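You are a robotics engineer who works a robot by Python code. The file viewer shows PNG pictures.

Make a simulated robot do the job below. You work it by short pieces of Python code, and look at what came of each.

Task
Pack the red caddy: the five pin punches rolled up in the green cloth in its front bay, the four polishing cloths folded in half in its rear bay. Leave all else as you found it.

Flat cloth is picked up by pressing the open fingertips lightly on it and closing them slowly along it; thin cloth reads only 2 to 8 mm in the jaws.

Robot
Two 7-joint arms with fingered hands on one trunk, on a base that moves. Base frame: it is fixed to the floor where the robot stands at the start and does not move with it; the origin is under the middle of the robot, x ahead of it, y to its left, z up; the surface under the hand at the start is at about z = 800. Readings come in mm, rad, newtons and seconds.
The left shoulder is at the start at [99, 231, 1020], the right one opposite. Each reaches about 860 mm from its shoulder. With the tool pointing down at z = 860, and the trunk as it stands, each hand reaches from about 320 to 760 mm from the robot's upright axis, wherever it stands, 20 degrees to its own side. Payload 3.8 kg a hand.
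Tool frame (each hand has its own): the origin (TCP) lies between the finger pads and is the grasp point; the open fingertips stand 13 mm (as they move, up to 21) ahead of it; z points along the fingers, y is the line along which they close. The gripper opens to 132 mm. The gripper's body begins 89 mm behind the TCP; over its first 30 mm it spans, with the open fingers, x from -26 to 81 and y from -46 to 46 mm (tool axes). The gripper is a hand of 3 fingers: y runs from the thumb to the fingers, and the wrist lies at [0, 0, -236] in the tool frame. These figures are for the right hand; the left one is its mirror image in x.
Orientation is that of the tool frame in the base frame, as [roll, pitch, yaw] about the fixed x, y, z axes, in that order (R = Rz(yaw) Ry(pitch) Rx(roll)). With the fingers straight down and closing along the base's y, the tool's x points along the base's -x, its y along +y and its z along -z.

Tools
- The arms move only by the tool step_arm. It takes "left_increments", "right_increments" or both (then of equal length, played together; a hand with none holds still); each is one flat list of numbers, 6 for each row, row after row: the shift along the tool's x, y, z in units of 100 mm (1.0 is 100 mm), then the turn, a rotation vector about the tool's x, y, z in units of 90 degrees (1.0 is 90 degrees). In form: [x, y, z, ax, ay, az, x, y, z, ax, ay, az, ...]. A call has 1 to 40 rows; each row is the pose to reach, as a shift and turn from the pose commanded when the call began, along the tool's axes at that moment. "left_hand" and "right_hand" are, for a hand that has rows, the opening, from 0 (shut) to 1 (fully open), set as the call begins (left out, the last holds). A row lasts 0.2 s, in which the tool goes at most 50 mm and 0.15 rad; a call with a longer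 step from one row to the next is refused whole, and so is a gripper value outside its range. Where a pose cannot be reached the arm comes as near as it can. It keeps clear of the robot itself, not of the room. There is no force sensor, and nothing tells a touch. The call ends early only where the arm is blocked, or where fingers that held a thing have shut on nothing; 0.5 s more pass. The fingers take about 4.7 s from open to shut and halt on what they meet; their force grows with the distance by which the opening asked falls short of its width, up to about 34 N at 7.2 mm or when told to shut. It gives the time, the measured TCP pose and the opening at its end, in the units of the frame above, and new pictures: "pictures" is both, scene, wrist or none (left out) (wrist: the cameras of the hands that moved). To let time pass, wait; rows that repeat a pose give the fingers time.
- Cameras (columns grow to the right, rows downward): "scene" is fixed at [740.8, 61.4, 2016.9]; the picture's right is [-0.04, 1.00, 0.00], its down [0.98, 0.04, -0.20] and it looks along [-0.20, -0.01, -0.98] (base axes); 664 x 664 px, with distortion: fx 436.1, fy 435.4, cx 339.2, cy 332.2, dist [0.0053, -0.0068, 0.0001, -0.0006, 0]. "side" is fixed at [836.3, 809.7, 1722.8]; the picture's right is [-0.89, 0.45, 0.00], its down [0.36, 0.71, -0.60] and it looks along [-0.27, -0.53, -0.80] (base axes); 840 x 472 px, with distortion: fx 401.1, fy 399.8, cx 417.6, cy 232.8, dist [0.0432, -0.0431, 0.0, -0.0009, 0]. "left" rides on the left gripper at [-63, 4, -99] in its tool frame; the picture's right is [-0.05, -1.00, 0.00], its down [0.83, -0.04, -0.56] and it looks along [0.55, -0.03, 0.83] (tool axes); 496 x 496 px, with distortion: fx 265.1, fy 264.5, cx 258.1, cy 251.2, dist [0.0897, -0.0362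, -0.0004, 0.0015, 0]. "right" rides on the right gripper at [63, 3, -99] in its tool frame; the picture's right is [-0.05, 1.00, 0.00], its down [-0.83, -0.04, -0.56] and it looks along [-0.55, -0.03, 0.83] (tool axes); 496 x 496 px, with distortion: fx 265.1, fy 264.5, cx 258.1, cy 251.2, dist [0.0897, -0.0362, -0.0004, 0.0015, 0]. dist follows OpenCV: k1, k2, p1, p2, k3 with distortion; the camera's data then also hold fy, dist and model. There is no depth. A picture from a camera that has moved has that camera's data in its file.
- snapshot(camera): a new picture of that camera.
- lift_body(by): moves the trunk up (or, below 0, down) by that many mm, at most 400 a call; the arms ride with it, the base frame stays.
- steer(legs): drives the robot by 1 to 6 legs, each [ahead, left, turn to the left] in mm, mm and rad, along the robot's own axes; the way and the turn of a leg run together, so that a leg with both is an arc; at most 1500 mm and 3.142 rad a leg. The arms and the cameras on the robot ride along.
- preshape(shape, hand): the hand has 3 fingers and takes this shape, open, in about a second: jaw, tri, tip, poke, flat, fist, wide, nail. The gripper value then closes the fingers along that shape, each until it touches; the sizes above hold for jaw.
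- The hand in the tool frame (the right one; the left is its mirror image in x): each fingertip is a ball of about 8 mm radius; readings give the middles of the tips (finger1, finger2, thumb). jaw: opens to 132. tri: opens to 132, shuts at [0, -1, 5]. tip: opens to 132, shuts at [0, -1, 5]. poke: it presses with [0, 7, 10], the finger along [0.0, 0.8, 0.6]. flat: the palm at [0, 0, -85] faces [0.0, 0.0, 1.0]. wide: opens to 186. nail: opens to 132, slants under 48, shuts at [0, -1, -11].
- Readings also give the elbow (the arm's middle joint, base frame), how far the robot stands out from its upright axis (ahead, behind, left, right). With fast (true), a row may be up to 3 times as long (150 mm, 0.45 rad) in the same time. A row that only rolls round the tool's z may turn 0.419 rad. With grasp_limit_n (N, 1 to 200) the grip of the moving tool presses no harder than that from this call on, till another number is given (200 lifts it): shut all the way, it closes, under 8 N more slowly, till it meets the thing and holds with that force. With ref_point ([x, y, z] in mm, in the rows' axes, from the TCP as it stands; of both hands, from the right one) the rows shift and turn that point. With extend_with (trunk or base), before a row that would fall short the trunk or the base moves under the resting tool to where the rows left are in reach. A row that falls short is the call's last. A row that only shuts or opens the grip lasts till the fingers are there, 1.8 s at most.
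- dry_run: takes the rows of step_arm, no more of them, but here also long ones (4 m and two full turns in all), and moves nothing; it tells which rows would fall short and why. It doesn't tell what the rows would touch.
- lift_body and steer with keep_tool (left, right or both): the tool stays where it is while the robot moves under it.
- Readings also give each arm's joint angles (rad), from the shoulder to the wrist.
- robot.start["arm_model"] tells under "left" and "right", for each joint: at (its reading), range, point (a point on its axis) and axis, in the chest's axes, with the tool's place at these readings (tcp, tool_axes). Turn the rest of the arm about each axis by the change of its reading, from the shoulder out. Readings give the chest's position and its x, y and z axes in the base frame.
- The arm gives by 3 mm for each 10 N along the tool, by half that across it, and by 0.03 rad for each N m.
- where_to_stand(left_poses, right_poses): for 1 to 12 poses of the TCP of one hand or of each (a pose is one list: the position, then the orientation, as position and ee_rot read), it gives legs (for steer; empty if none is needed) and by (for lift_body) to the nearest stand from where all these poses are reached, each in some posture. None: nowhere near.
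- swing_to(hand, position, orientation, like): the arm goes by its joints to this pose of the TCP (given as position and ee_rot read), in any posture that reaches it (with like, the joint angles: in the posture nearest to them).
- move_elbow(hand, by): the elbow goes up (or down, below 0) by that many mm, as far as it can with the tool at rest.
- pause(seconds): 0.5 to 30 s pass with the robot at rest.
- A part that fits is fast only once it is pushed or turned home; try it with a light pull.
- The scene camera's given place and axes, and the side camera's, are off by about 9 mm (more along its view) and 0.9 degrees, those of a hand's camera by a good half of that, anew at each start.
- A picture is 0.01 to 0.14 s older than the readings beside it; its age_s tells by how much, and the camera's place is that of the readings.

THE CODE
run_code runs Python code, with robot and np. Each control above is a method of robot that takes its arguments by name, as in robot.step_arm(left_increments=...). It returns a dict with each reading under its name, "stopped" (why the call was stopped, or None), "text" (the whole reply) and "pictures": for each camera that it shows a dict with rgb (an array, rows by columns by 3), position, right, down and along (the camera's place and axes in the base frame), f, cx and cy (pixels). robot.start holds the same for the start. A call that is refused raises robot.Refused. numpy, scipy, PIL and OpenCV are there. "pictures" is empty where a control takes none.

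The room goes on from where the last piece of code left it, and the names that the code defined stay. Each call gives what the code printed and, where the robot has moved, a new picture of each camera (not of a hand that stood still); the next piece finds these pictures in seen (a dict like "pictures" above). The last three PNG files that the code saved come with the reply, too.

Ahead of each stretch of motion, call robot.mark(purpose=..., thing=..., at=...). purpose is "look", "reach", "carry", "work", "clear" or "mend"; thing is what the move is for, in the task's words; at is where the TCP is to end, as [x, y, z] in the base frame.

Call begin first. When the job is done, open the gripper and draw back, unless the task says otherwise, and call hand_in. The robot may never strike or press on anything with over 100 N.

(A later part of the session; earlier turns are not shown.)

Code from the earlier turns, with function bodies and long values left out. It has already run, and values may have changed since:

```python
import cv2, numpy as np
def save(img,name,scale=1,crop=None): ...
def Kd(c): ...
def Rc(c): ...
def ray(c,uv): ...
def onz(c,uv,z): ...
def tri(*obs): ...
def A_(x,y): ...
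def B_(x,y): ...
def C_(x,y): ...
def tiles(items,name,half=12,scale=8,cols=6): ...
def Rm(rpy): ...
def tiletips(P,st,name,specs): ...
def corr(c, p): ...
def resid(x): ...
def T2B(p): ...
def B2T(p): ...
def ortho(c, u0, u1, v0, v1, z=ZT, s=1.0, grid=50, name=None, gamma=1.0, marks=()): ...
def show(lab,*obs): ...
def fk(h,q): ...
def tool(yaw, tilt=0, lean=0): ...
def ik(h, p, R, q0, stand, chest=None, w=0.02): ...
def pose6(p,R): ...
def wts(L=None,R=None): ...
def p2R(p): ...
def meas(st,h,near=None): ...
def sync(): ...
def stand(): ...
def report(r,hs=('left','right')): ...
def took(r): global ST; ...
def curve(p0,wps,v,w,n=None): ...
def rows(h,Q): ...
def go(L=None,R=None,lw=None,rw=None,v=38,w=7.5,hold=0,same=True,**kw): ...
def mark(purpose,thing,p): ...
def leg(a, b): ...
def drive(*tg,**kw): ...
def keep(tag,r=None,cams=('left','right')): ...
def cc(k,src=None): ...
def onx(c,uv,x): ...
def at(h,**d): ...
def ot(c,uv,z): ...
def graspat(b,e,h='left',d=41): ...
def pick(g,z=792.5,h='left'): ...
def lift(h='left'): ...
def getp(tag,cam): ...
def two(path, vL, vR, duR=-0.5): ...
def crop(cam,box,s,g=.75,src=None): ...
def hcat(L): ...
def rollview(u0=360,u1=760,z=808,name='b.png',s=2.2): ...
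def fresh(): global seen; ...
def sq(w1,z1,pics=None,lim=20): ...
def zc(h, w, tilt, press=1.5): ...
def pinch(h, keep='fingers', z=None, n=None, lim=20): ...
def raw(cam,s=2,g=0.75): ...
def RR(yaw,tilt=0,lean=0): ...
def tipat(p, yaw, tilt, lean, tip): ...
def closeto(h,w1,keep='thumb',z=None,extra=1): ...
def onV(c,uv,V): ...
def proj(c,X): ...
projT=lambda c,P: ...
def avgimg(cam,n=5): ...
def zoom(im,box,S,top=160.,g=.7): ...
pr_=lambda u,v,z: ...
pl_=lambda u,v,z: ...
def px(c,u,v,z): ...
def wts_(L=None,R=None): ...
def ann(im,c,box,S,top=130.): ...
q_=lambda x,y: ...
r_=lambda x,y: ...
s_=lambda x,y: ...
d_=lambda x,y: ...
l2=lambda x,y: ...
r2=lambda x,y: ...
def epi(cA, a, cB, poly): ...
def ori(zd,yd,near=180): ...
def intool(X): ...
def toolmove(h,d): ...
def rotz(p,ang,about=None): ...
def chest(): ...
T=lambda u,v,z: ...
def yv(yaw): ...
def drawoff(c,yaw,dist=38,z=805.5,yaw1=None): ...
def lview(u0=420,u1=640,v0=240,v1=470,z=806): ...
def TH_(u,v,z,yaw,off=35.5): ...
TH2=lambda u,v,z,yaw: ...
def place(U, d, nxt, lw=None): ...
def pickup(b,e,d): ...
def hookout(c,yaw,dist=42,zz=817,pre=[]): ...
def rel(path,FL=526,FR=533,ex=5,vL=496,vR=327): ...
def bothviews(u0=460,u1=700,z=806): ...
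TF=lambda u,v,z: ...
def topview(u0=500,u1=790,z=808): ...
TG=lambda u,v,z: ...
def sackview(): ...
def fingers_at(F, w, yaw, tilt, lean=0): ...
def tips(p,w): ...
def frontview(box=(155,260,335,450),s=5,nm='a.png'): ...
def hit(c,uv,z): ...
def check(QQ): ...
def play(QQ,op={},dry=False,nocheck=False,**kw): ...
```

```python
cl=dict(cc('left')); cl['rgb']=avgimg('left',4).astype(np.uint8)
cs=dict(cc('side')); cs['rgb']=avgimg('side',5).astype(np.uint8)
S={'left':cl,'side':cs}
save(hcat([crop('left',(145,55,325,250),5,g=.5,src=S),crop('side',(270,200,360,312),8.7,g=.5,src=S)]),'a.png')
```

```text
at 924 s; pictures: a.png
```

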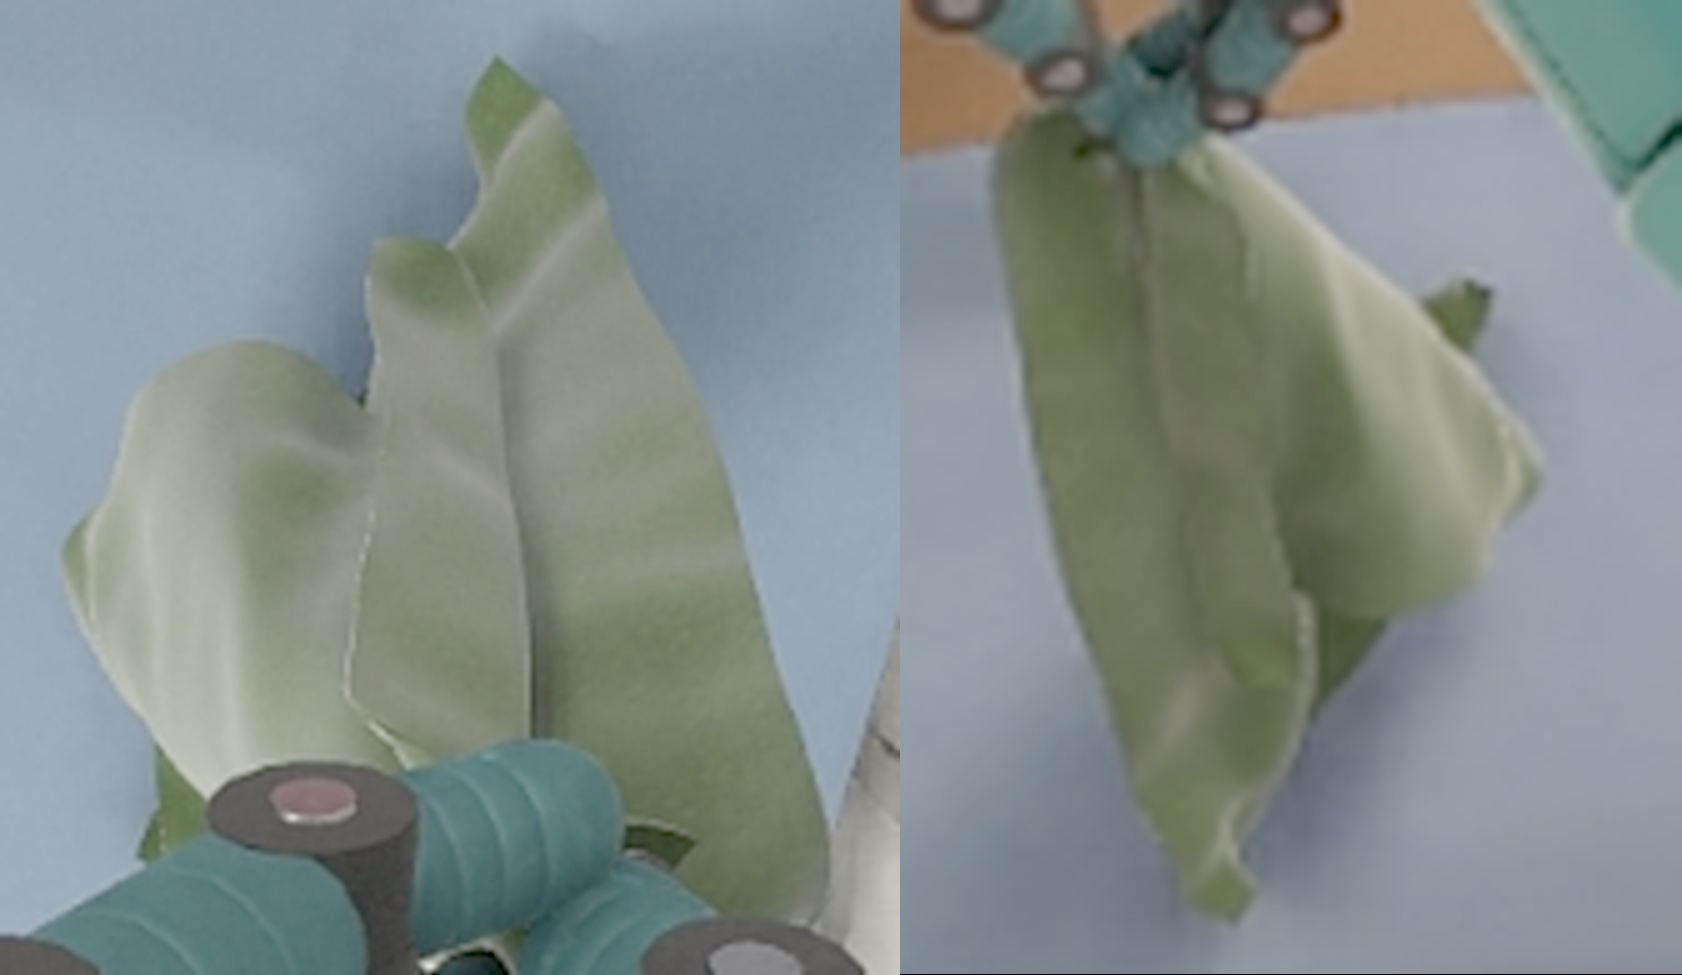

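```python
cr=cc('right'); print(np.round(ot(cr,(269,178),803)), np.round(ot(cl,(145+497/5,55+57/5),802)))
mark('mend','green cloth',(688,262,860))
go(R=[(690,255,862,180,0,0)],rw=24,v=26)
fresh()
cr=dict(cc('right')); cr['rgb']=avgimg('right',3).astype(np.uint8)
save(hcat([crop('right',(110,100,400,420),2.8,g=.55,src={'right':cr}),ortho(cr,640,760,230,360,z=804,s=7,grid=10,gamma=.55)]),'a.png')
```

```text
[695. 274. 803.] [778. 495. 802.]
t 926.0 stopped None
  right [689.8 255.1 861.8 180.2  -0.   -0.2] off [-0.2  0.1 -0.2  0.2 -0.  -0.2] w 23.9 tips [[12.1, 20.5, 5.6], [-11.9, 20.3, 6.3], [0.1, -21.1, 4.6]]
at 926 s; pictures: scene, right, side, a.png
```

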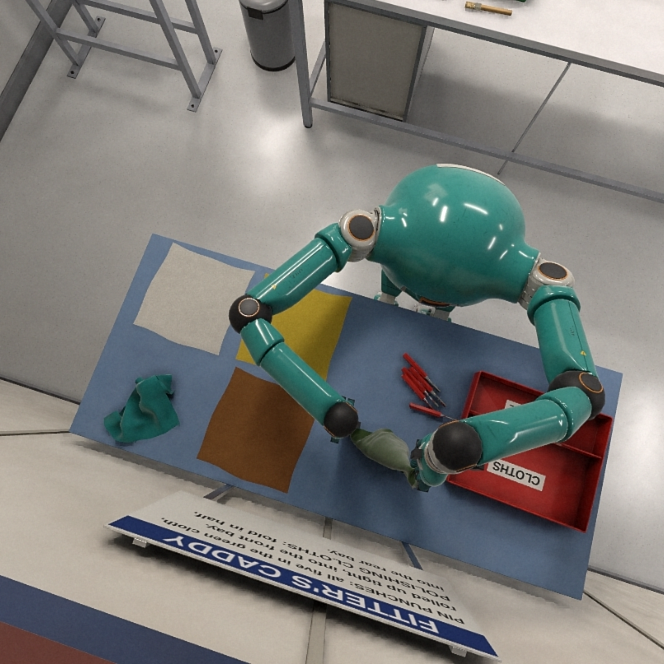

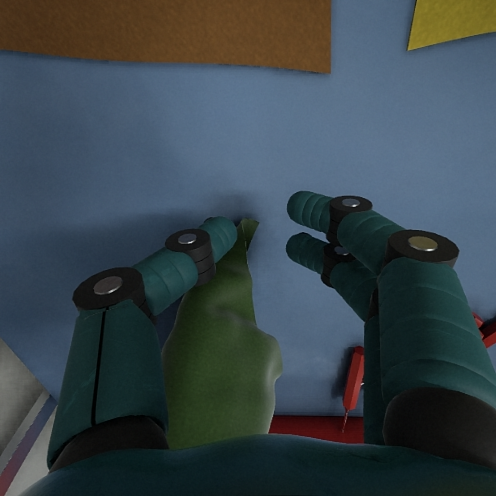

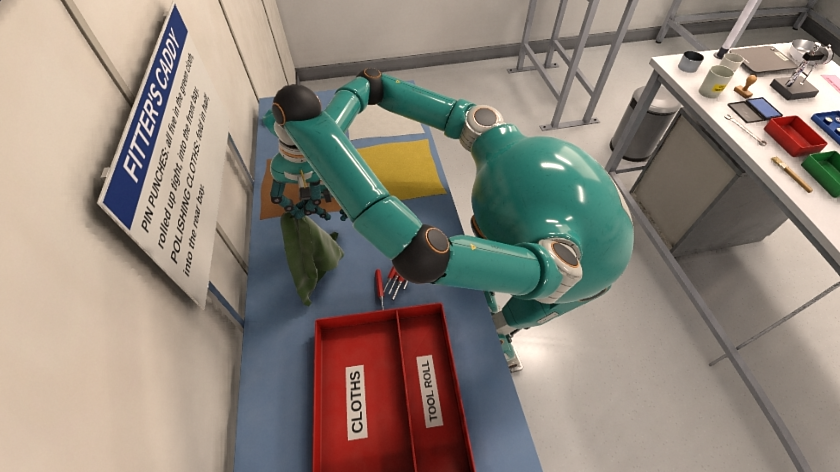

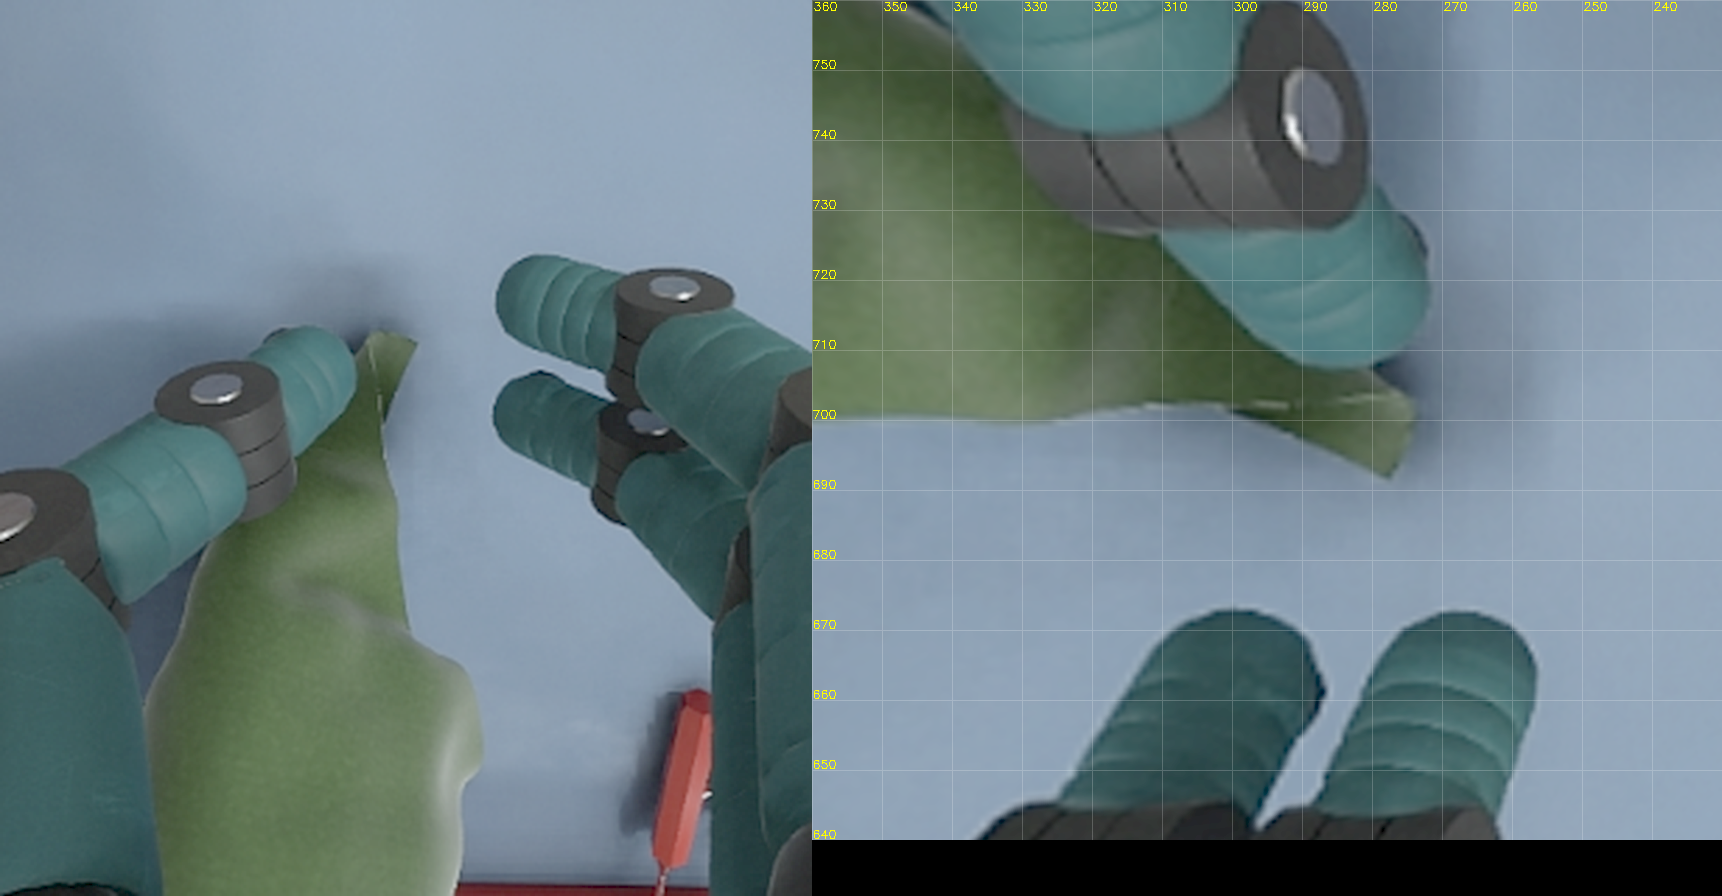

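```python
mark('mend','green cloth',(707,296,813))
go(R=[(705,290,830,175,0,0),(707.5,296,812.9,172,0,0)],rw=27,v=18)
fresh(); o=crop('right',(110,110,400,400),3,g=.55)
play({'right':pinch('right',None,z=812.9,n=5)},{'right':0},grasp_limit_n=18)
go(R=[at('right',dv=-6,z=845)],v=14)
fresh()
save(hcat([o,crop('right',(110,110,400,400),3,g=.55)]),'a.png')
```

```text
t 927.6 stopped None
  right [707.  296.9 813.9 172.    0.2  -0.1] off [-0.5  0.9  1.   0.   0.2 -0.1] w 28.5 tips [[11.5, 21.4, 4.7], [-11.2, 22.5, 5.1], [0.4, -23.1, 4.2]]
t 931.3 stopped None
  right [707.9 297.4 815.4 172.1   0.   -0.1] off [ 0.4  1.4  2.5  0.1  0.  -0.1] w 0.0 tips [[11.6, 2.1, 6.0], [-11.9, 6.7, 5.7], [0.2, -6.2, 4.9]]
t 933.1 stopped None
  right [707.1 291.4 843.7 172.    0.3  -0.2] off [-0.4  1.4 -1.3  0.   0.3 -0.2] w 0.0 tips [[11.6, 2.1, 6.0], [-11.8, 6.2, 6.6], [0.2, -6.2, 4.9]]
at 934 s; pictures: scene, right, side, a.png
```

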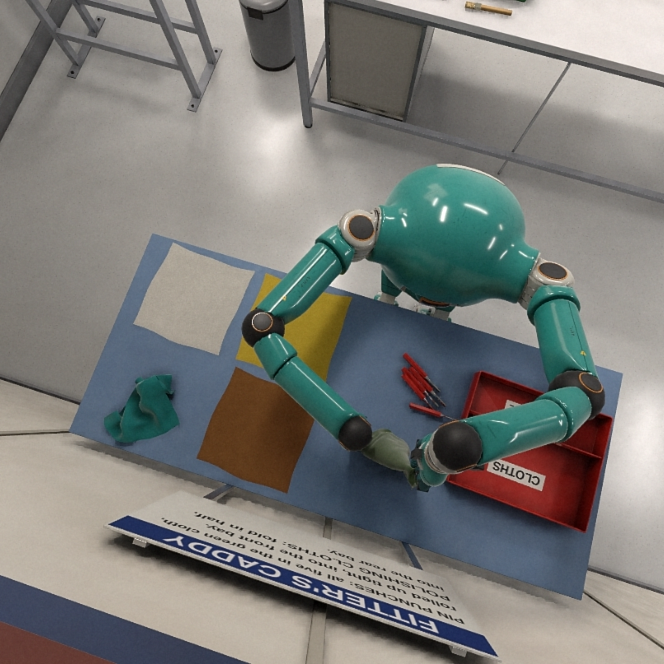

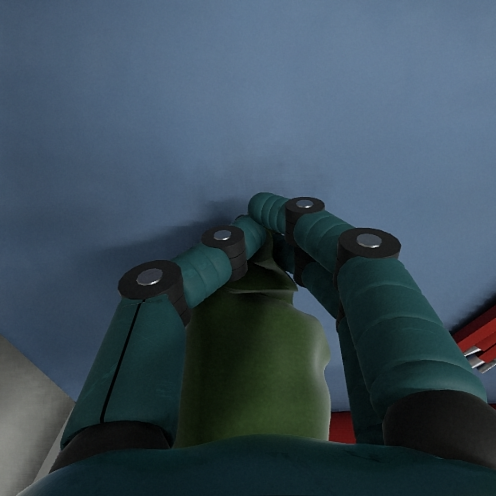

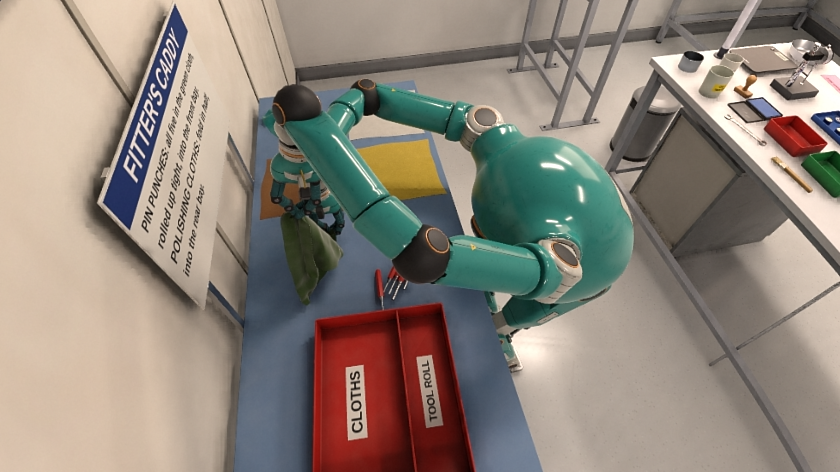

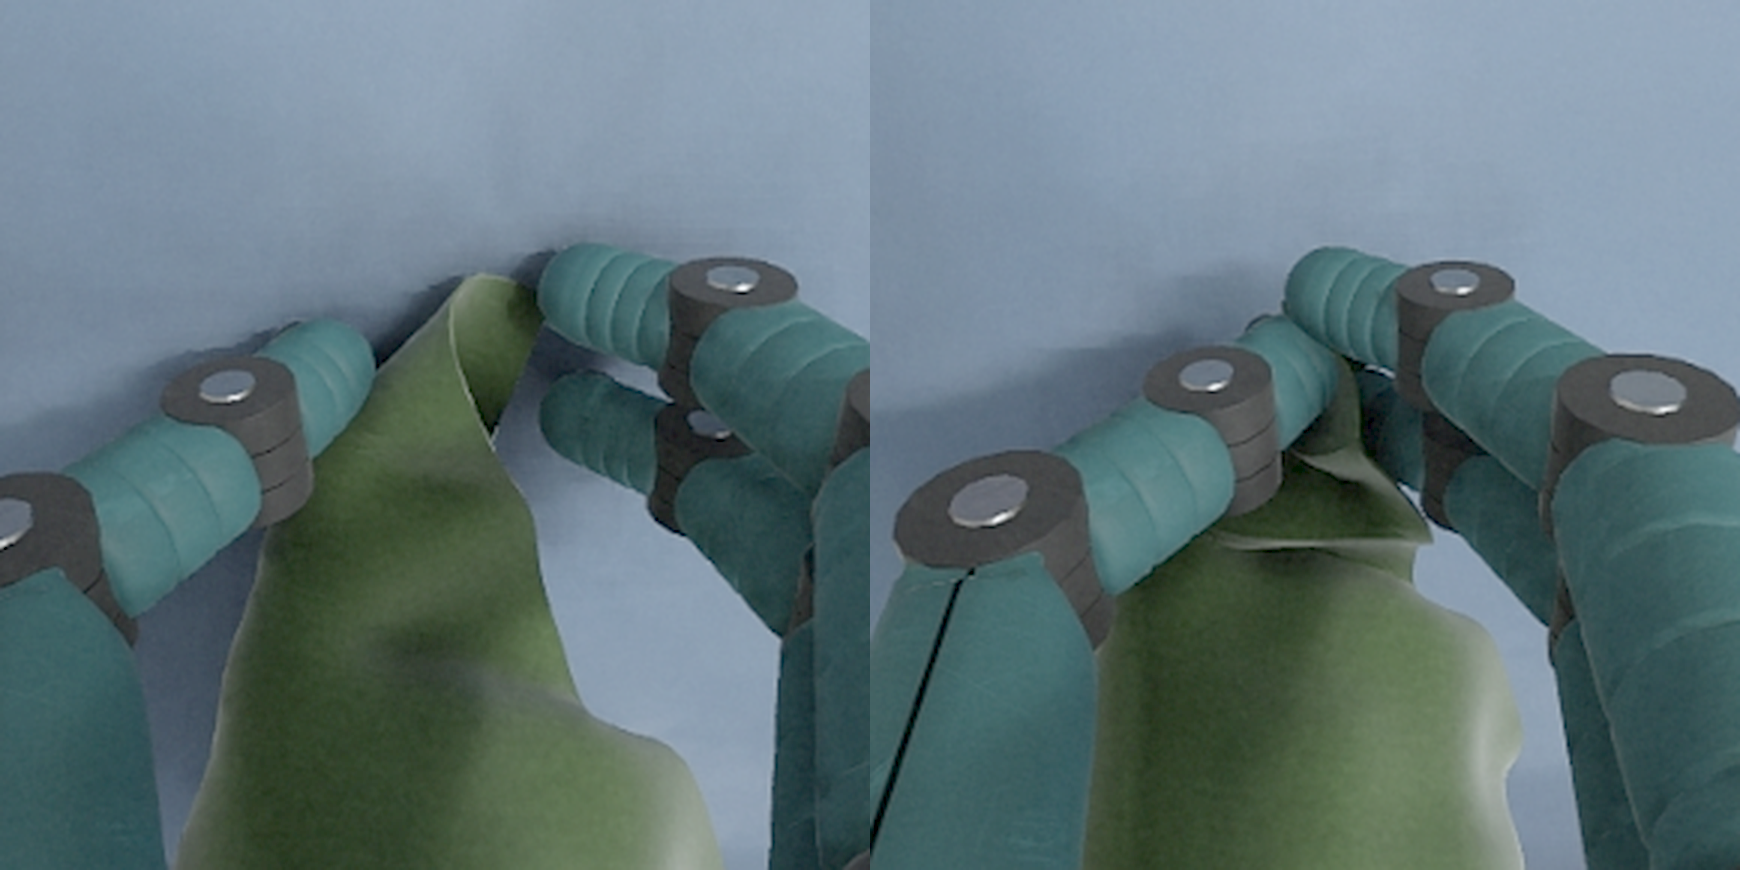

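```python
mark('mend','green cloth',(880,392,850))
go(L=[(800,408,1050,185,-16,0),(872,392,950,185,-16,0),(882,392,850,185,-14,0)],R=[at('right',dv=-8),at('right',dv=-14),at('right',dv=-16)],v=26,quiet=True)
play({'left':np.array([at('left')]*2)},{'left':26},quiet=True)
mark('mend','green cloth',(775,505,862))
go(L=[at('left',dz=30,dv=6),(830,470,895,182,-6,0),(775,508,862,180,0,0)],v=24)
fresh()
cl=dict(cc('left')); cl['rgb']=avgimg('left',3).astype(np.uint8)
save(hcat([crop('left',(100,100,420,460),2.5,g=.55,src={'left':cl}),ortho(cl,700,850,400,540,z=803,s=6,grid=10,gamma=.55)]),'a.png')
```

```text
t 942.7 stopped None
  left [774.4 508.6 861.9 180.2  -0.1  -0.1] off [-0.6  0.6 -0.1  0.2 -0.1 -0.1] w 25.7 tips [[-11.7, 21.9, 5.2], [11.8, 21.4, 5.9], [0.8, -22.9, 3.6]]
at 944 s; pictures: scene, right, left, side, a.png
```

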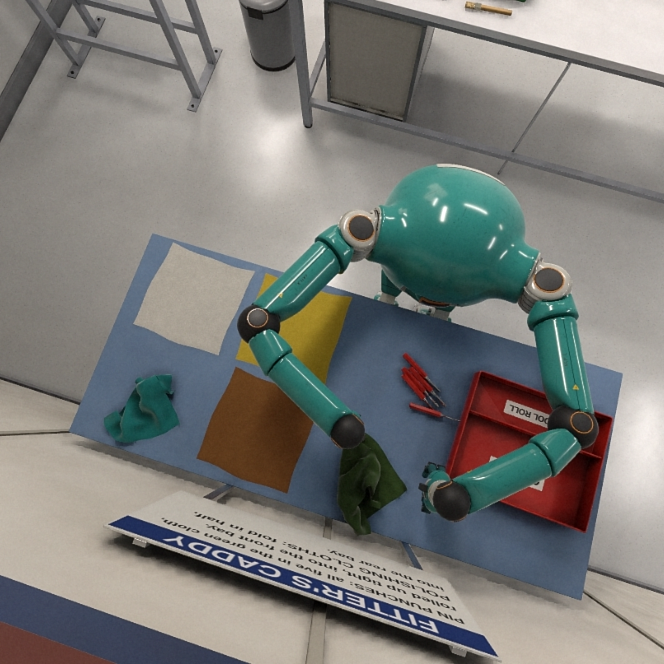

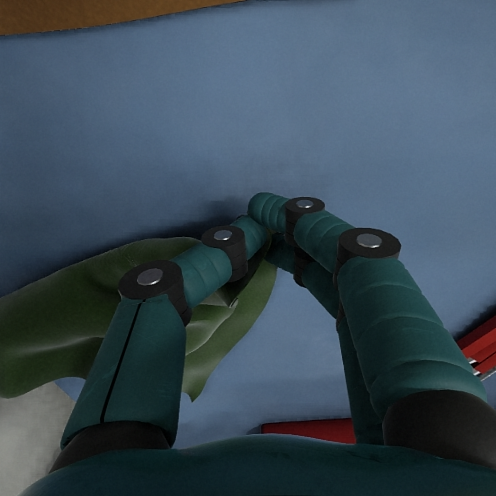

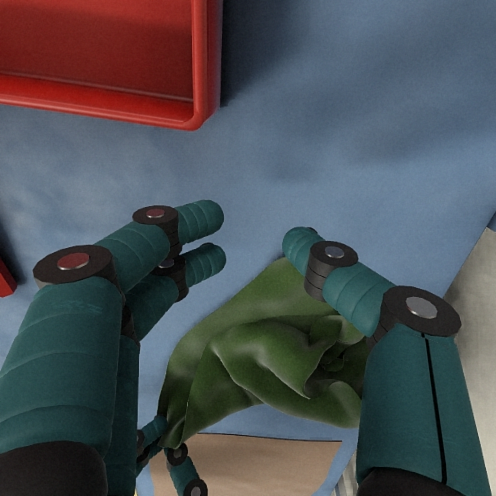

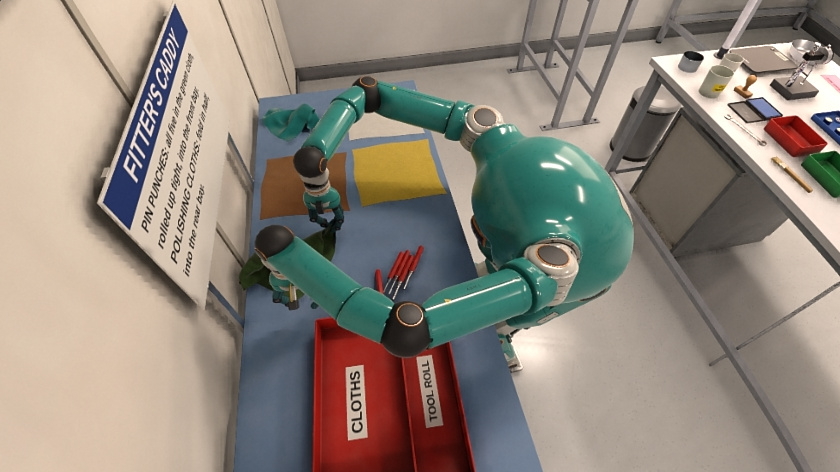

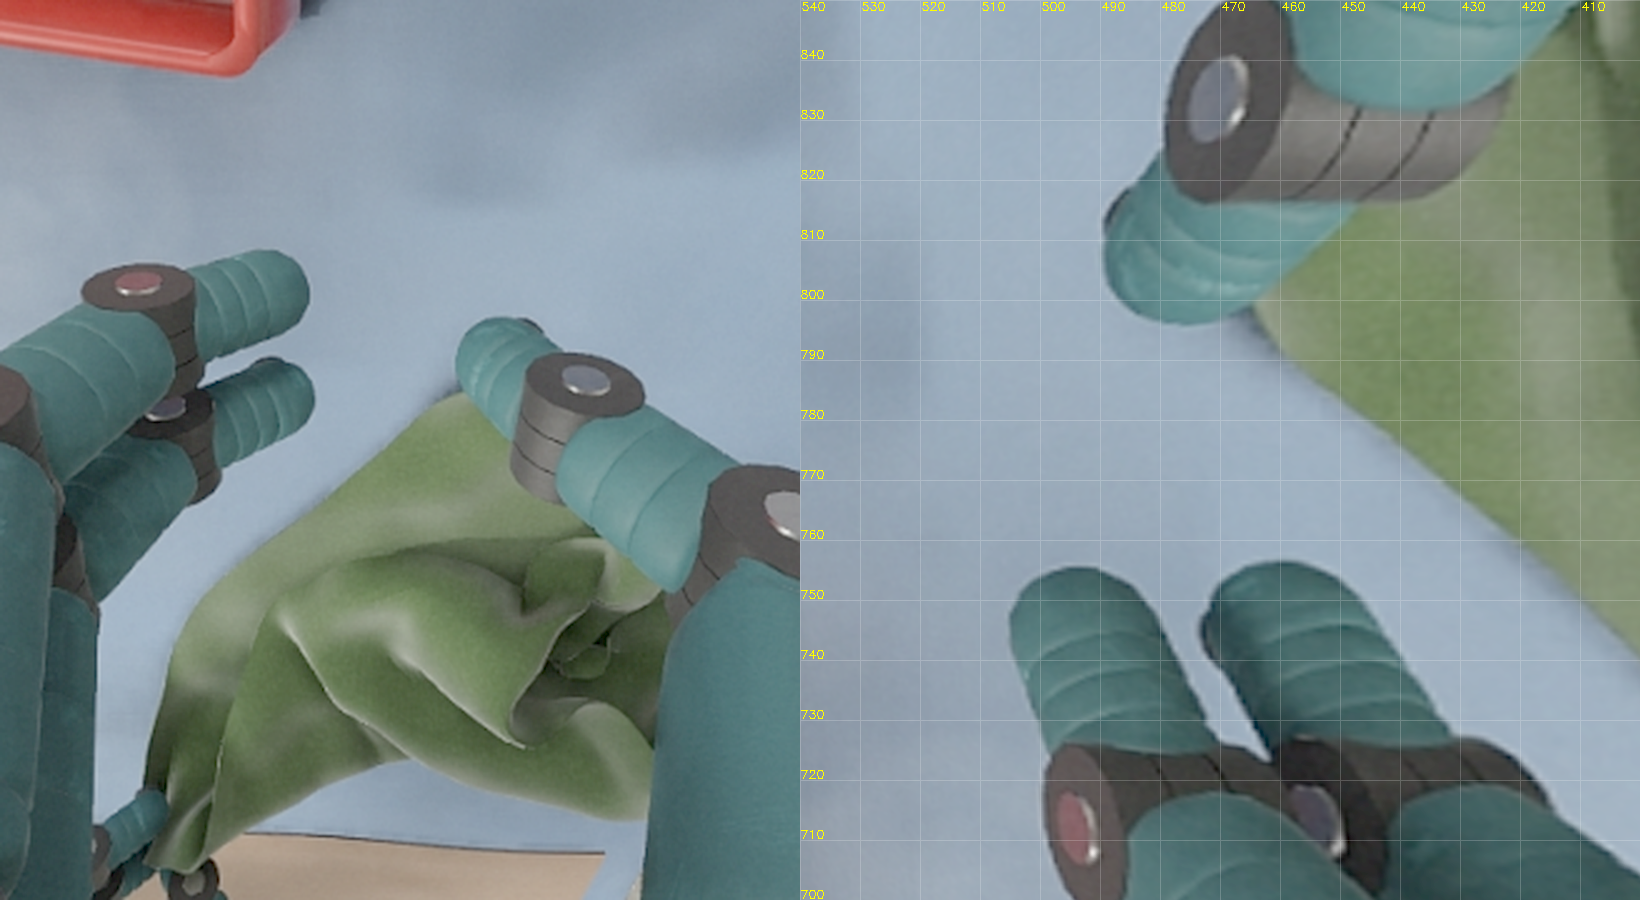

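```python
go(L=[(788,455,845,222,0,0)],v=20)
fresh()
cl=dict(cc('left')); cl['rgb']=avgimg('left',3).astype(np.uint8)
save(hcat([crop('left',(100,100,420,420),2.6,g=.55,src={'left':cl}),ortho(cl,730,850,390,510,z=802,s=7,grid=10,gamma=.55)]),'a.png')
```

```text
t 949.6 stopped None
  left [788.  455.6 844.9 222.2   0.1   0. ] off [ 0.   0.6 -0.1  0.2  0.1  0. ] w 25.7 tips [[-11.7, 21.9, 5.2], [11.8, 21.4, 5.9], [0.8, -22.9, 3.6]]
at 951 s; pictures: scene, left, side, a.png
```

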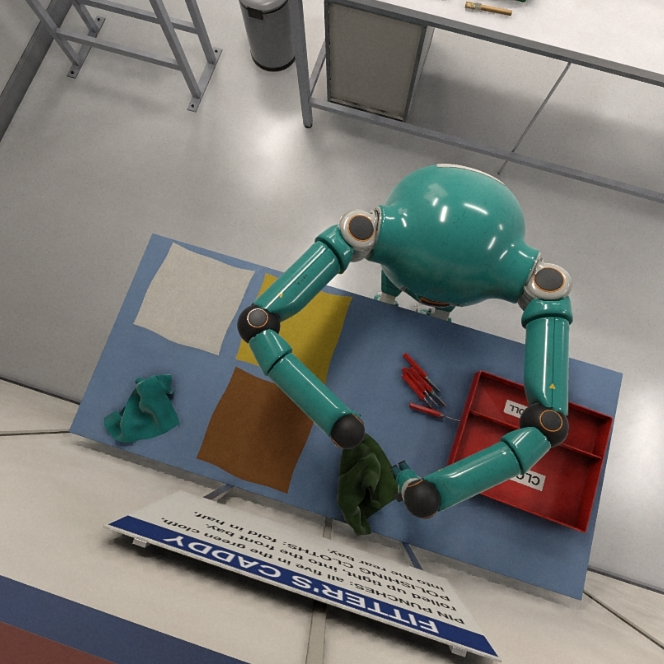

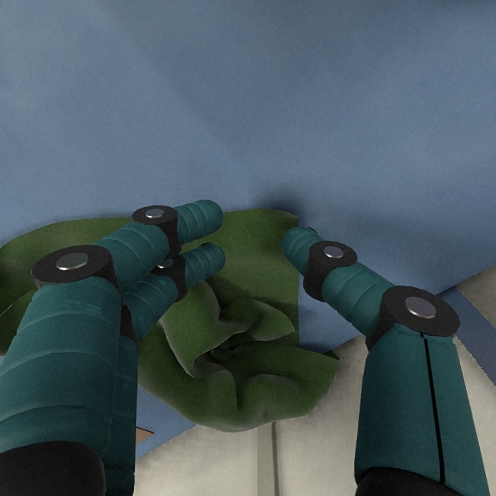

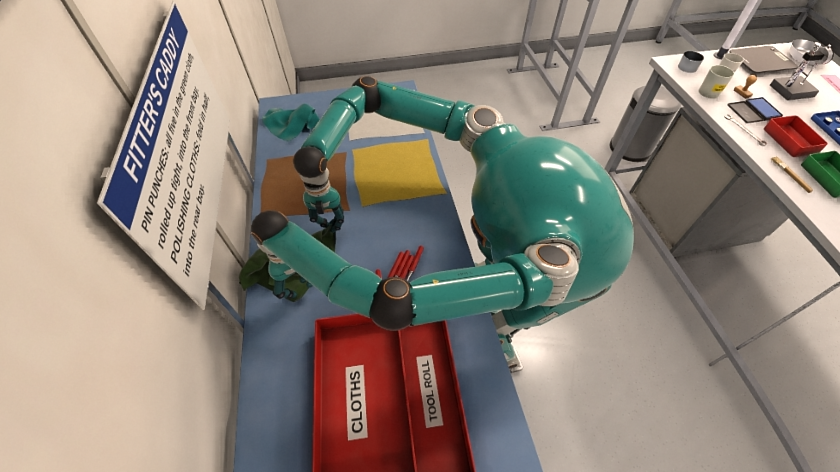

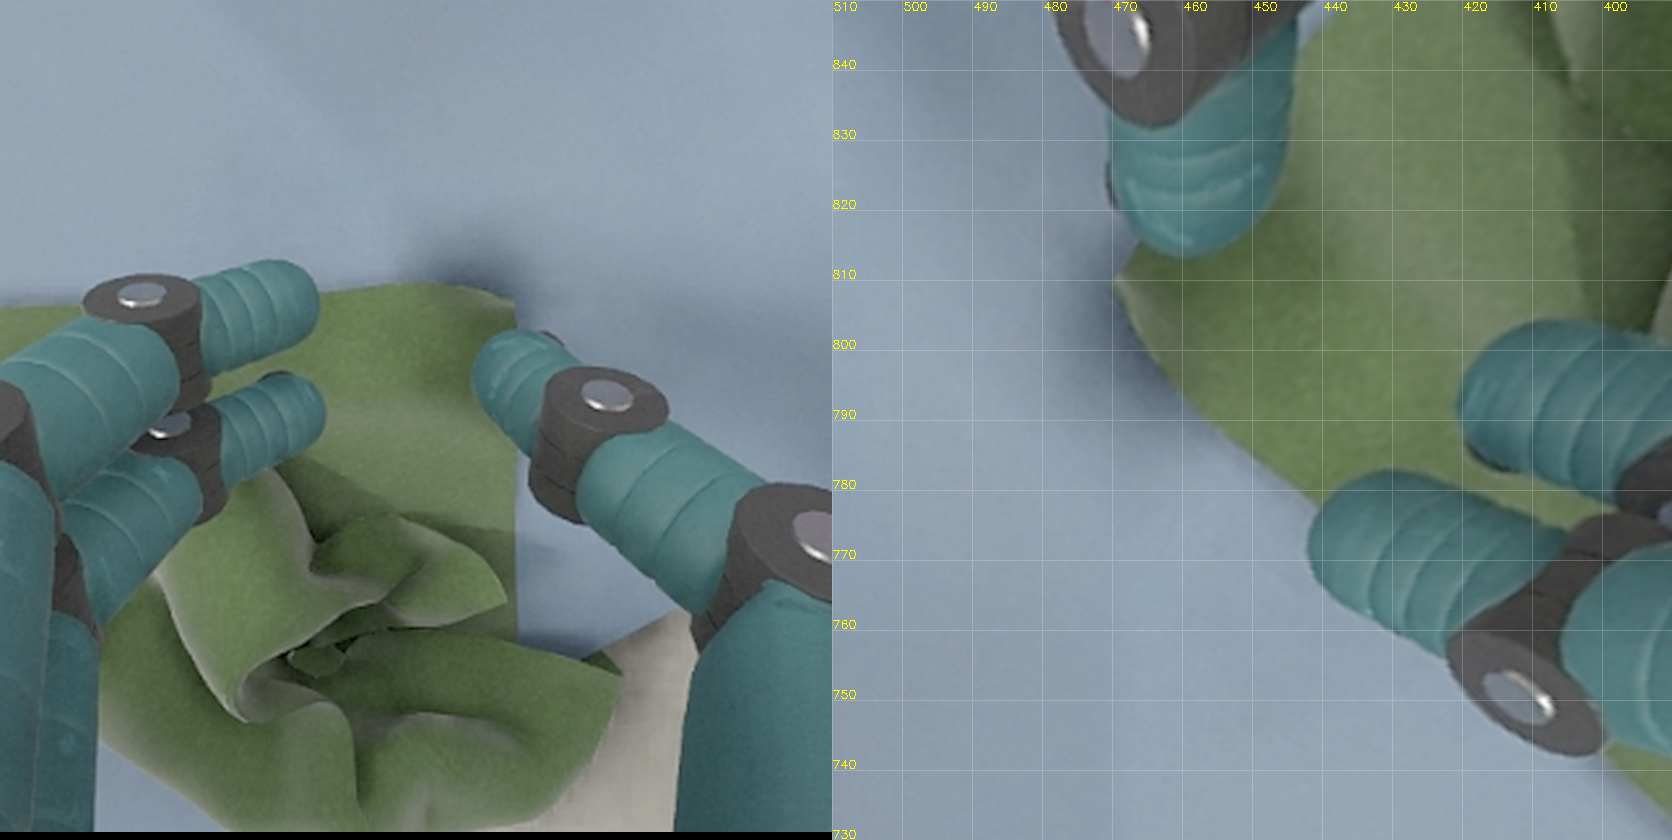

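```python
G=(791.3,440.7,811.2,228,0,0)
mark('mend','green cloth',G)
go(L=[(791.3,440.7,824,228,0,0),G],v=16)
play({'left':pinch('left','thumb',z=811.2,n=5)},{'left':0},grasp_limit_n=18)
go(L=[at('left',dv=6,z=850)],v=14)
fresh(); o=crop('left',(110,110,400,400),3,g=.55)
save(o,'a.png')
```

```text
t 953.4 stopped None
  left [791.1 440.6 812.7 228.2   0.2  -0.1] off [-0.2 -0.1  1.5  0.2  0.2 -0.1] w 26.0 tips [[-12.5, 20.6, 5.6], [11.4, 20.7, 4.3], [0.8, -22.9, 3.6]]
t 955.3 stopped None
  left [799.1 450.  814.1 228.1   0.3  -0.3] off [-0.9 -0.3  2.9  0.1  0.3 -0.3] w 0.0 tips [[-12.0, 7.2, 7.4], [12.6, 9.6, 7.2], [0.1, -5.9, 4.4]]
t 956.8 stopped None
  left [799.  455.  849.1 227.8   0.3  -0.2] off [-1.  -1.4 -0.9 -0.2  0.3 -0.2] w 0.0 tips [[-12.7, 6.0, 6.8], [11.3, 6.2, 6.1], [-0.1, -4.0, 4.2]]
at 958 s; pictures: scene, left, side, a.png
```

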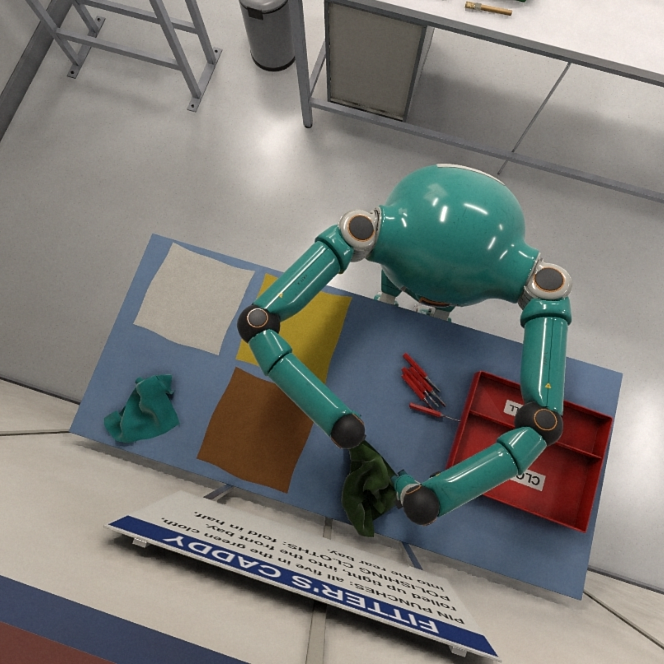

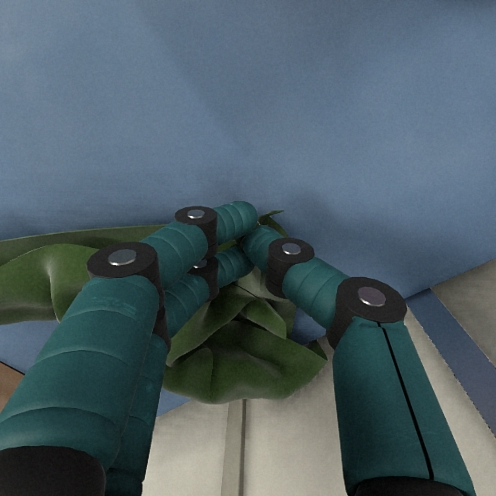

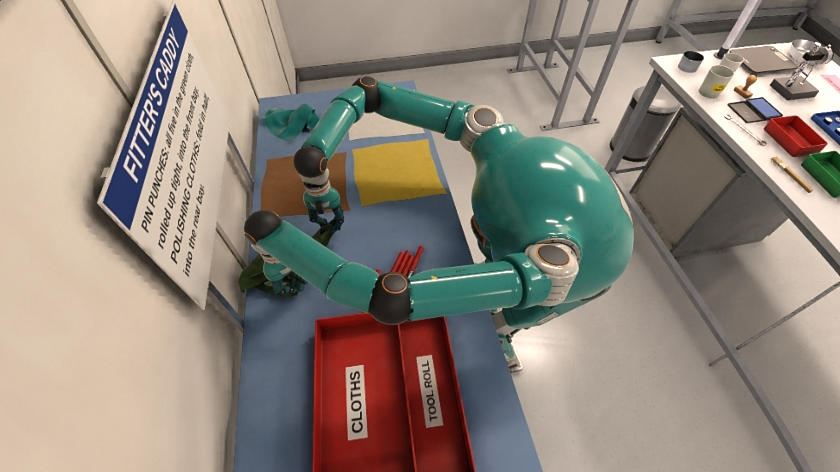

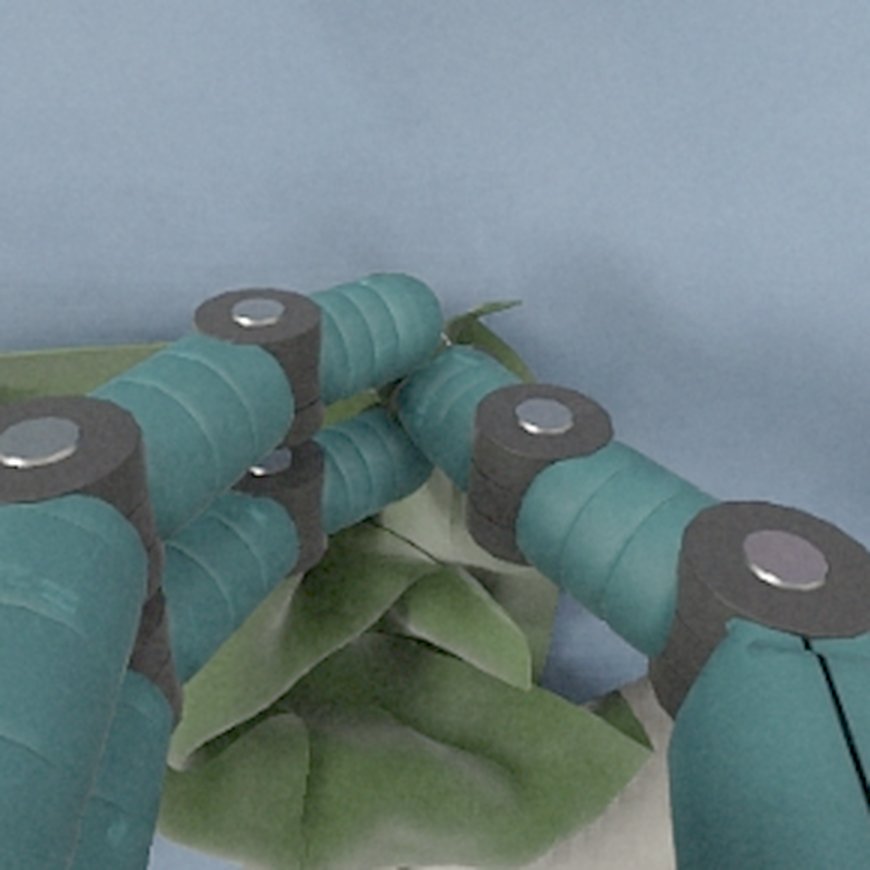

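```python
mark('carry','green cloth',(700,470,1140))
L=[(785,462,930,238,-4,0),(745,470,1040,252,-12,0),(705,470,1140,262,-20,0)]
R=[(725,278,930,172,-4,0),(720,275,1040,174,-12,0),(712,274,1142,176,-20,0)]
go(L=L,R=R,v=26,hold=2)
fresh()
save(hcat([crop('side',(250,100,420,320),4.2,g=.55),crop('scene',(290,370,450,500),7,g=.55)]),'a.png')
```

```text
t 961.9 stopped None
  left [ 705.   471.2 1140.8  262.   -20.1   -0.3] off [ 0.   1.2  0.8  0.  -0.1 -0.3] w 0.0 tips [[-12.7, 6.0, 6.8], [12.3, 5.4, 4.7], [-0.1, -4.0, 4.2]]
  right [ 712.4  276.1 1141.3  176.4  -19.7   -0. ] off [ 0.4  2.1 -0.7  0.4  0.3 -0. ] w 0.0 tips [[11.6, 2.1, 6.0], [-12.2, 6.4, 6.6], [0.2, -4.8, 5.0]]
at 963 s; pictures: scene, right, left, side, a.png
```

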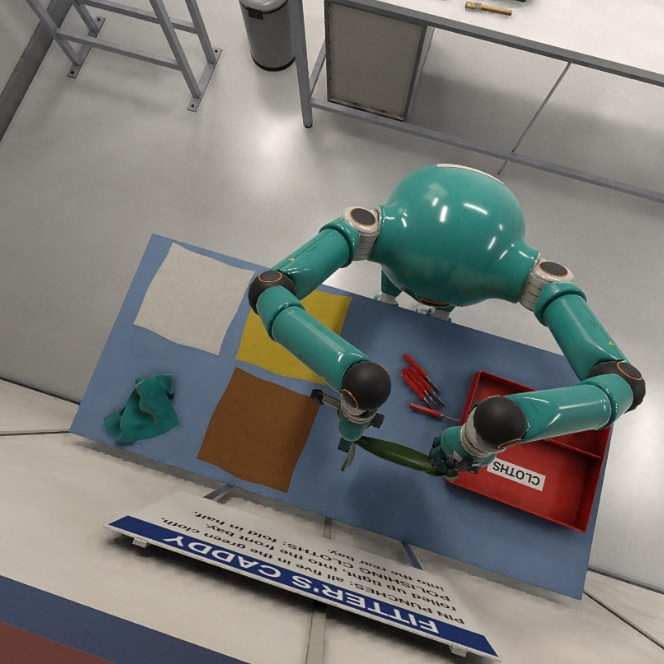

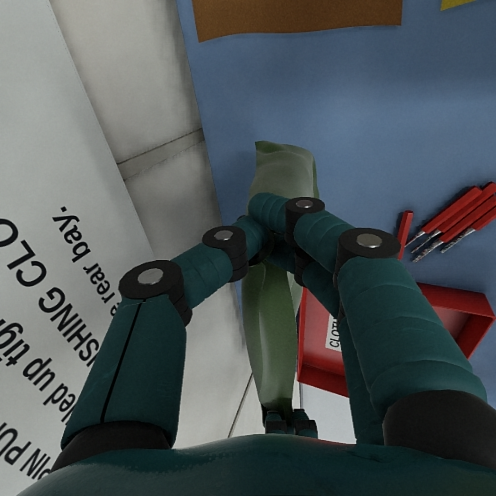

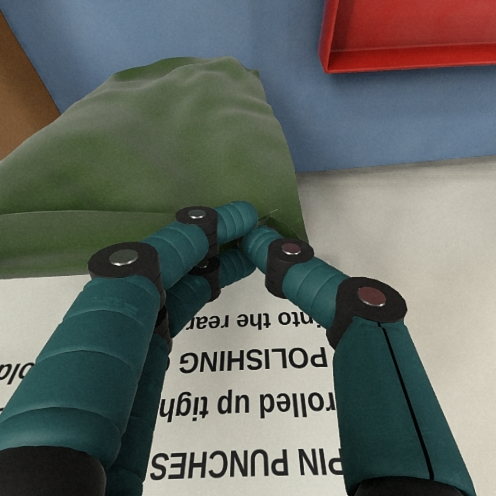

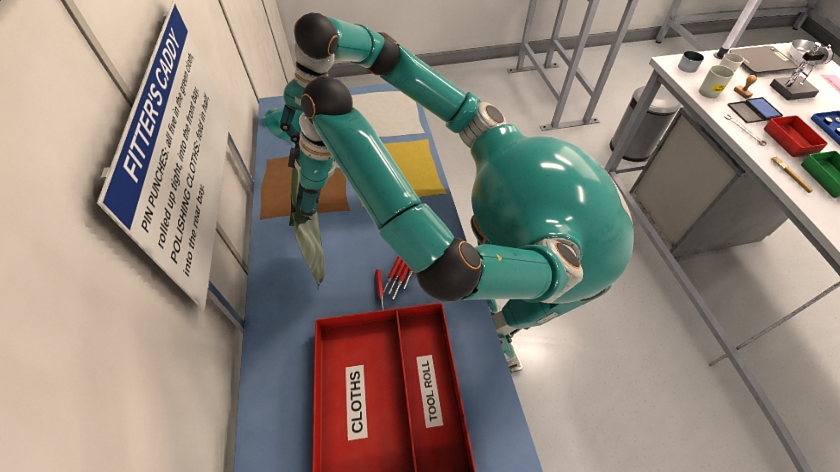

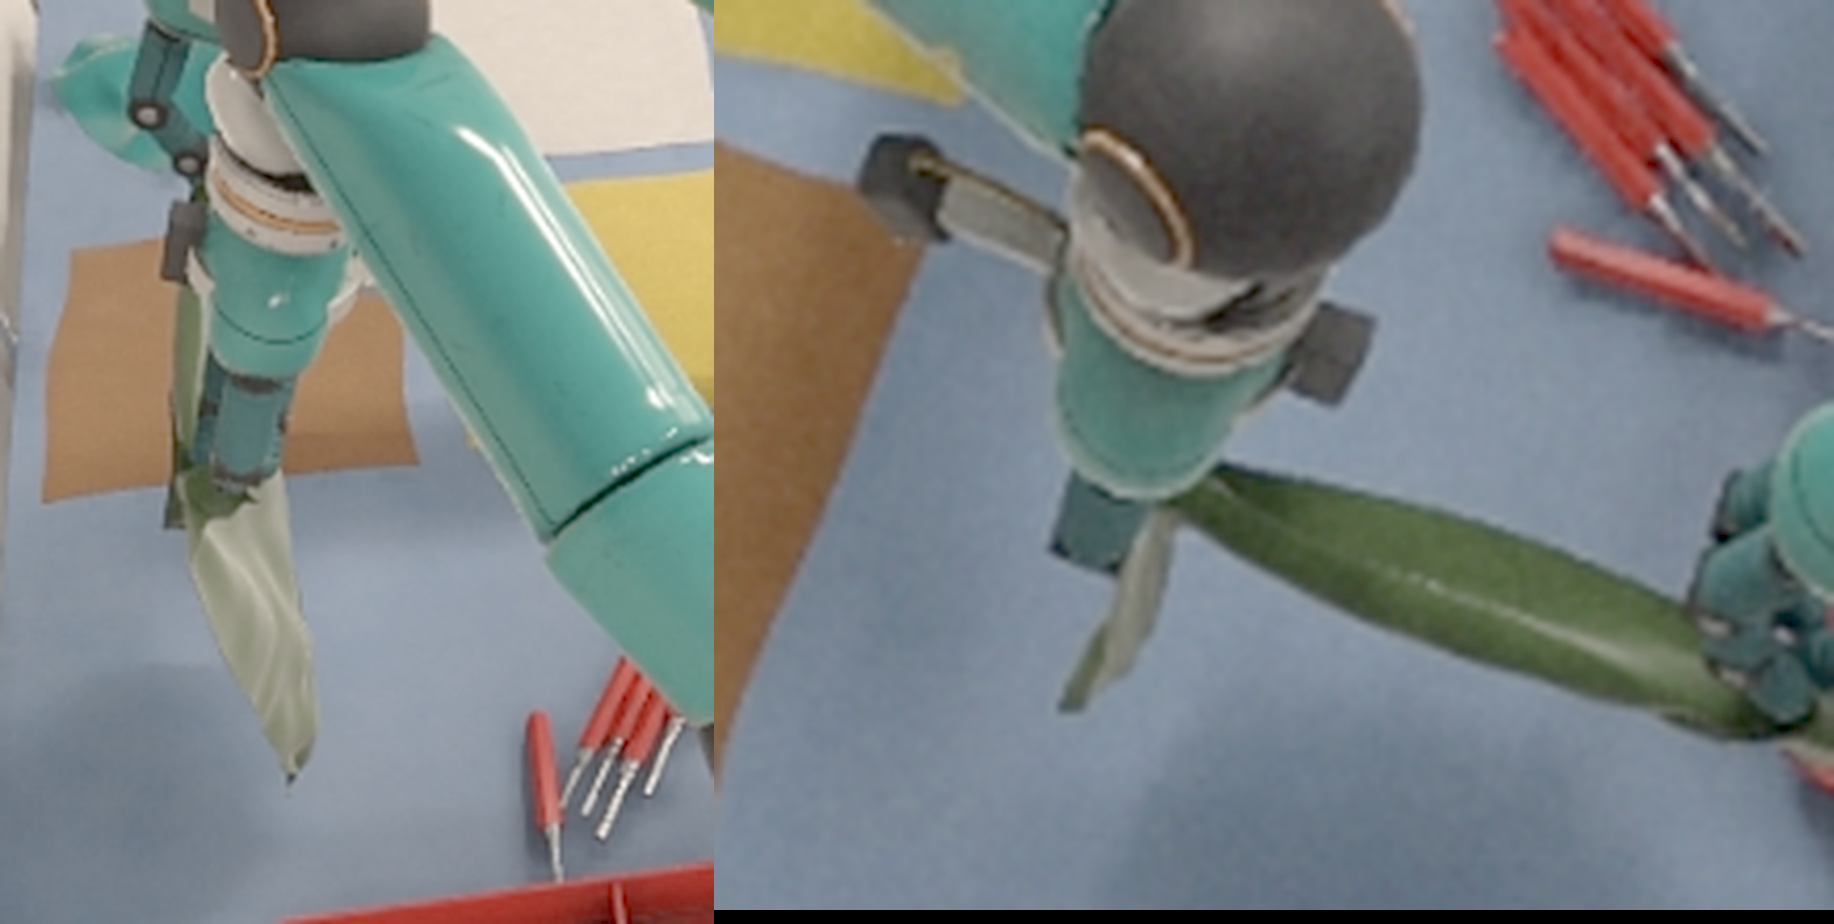

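```python
cl=dict(cc('left')); cl['rgb']=avgimg('left',4).astype(np.uint8)
cr=dict(cc('right')); cr['rgb']=avgimg('right',4).astype(np.uint8)
S={'left':cl,'right':cr}
save(hcat([crop('left',(0,30,330,300),3.5,g=.55,src=S),crop('right',(210,120,350,440),2.95,g=.55,src=S)]),'a.png')
print('left bottom corner',B2T(tri((cl,(258,72)),(cc('side'),(319,285)))[0]))
print('right bottom corner',B2T(tri((cr,(256,143)),(cc('scene'),(290+(1070-714)/7,370+710/7)))[0]))
```

```text
left bottom corner [742.29639821 476.81110223 865.5       ]
right bottom corner [815.01159832 295.08972298 870.7       ]
at 968 s; pictures: a.png
```

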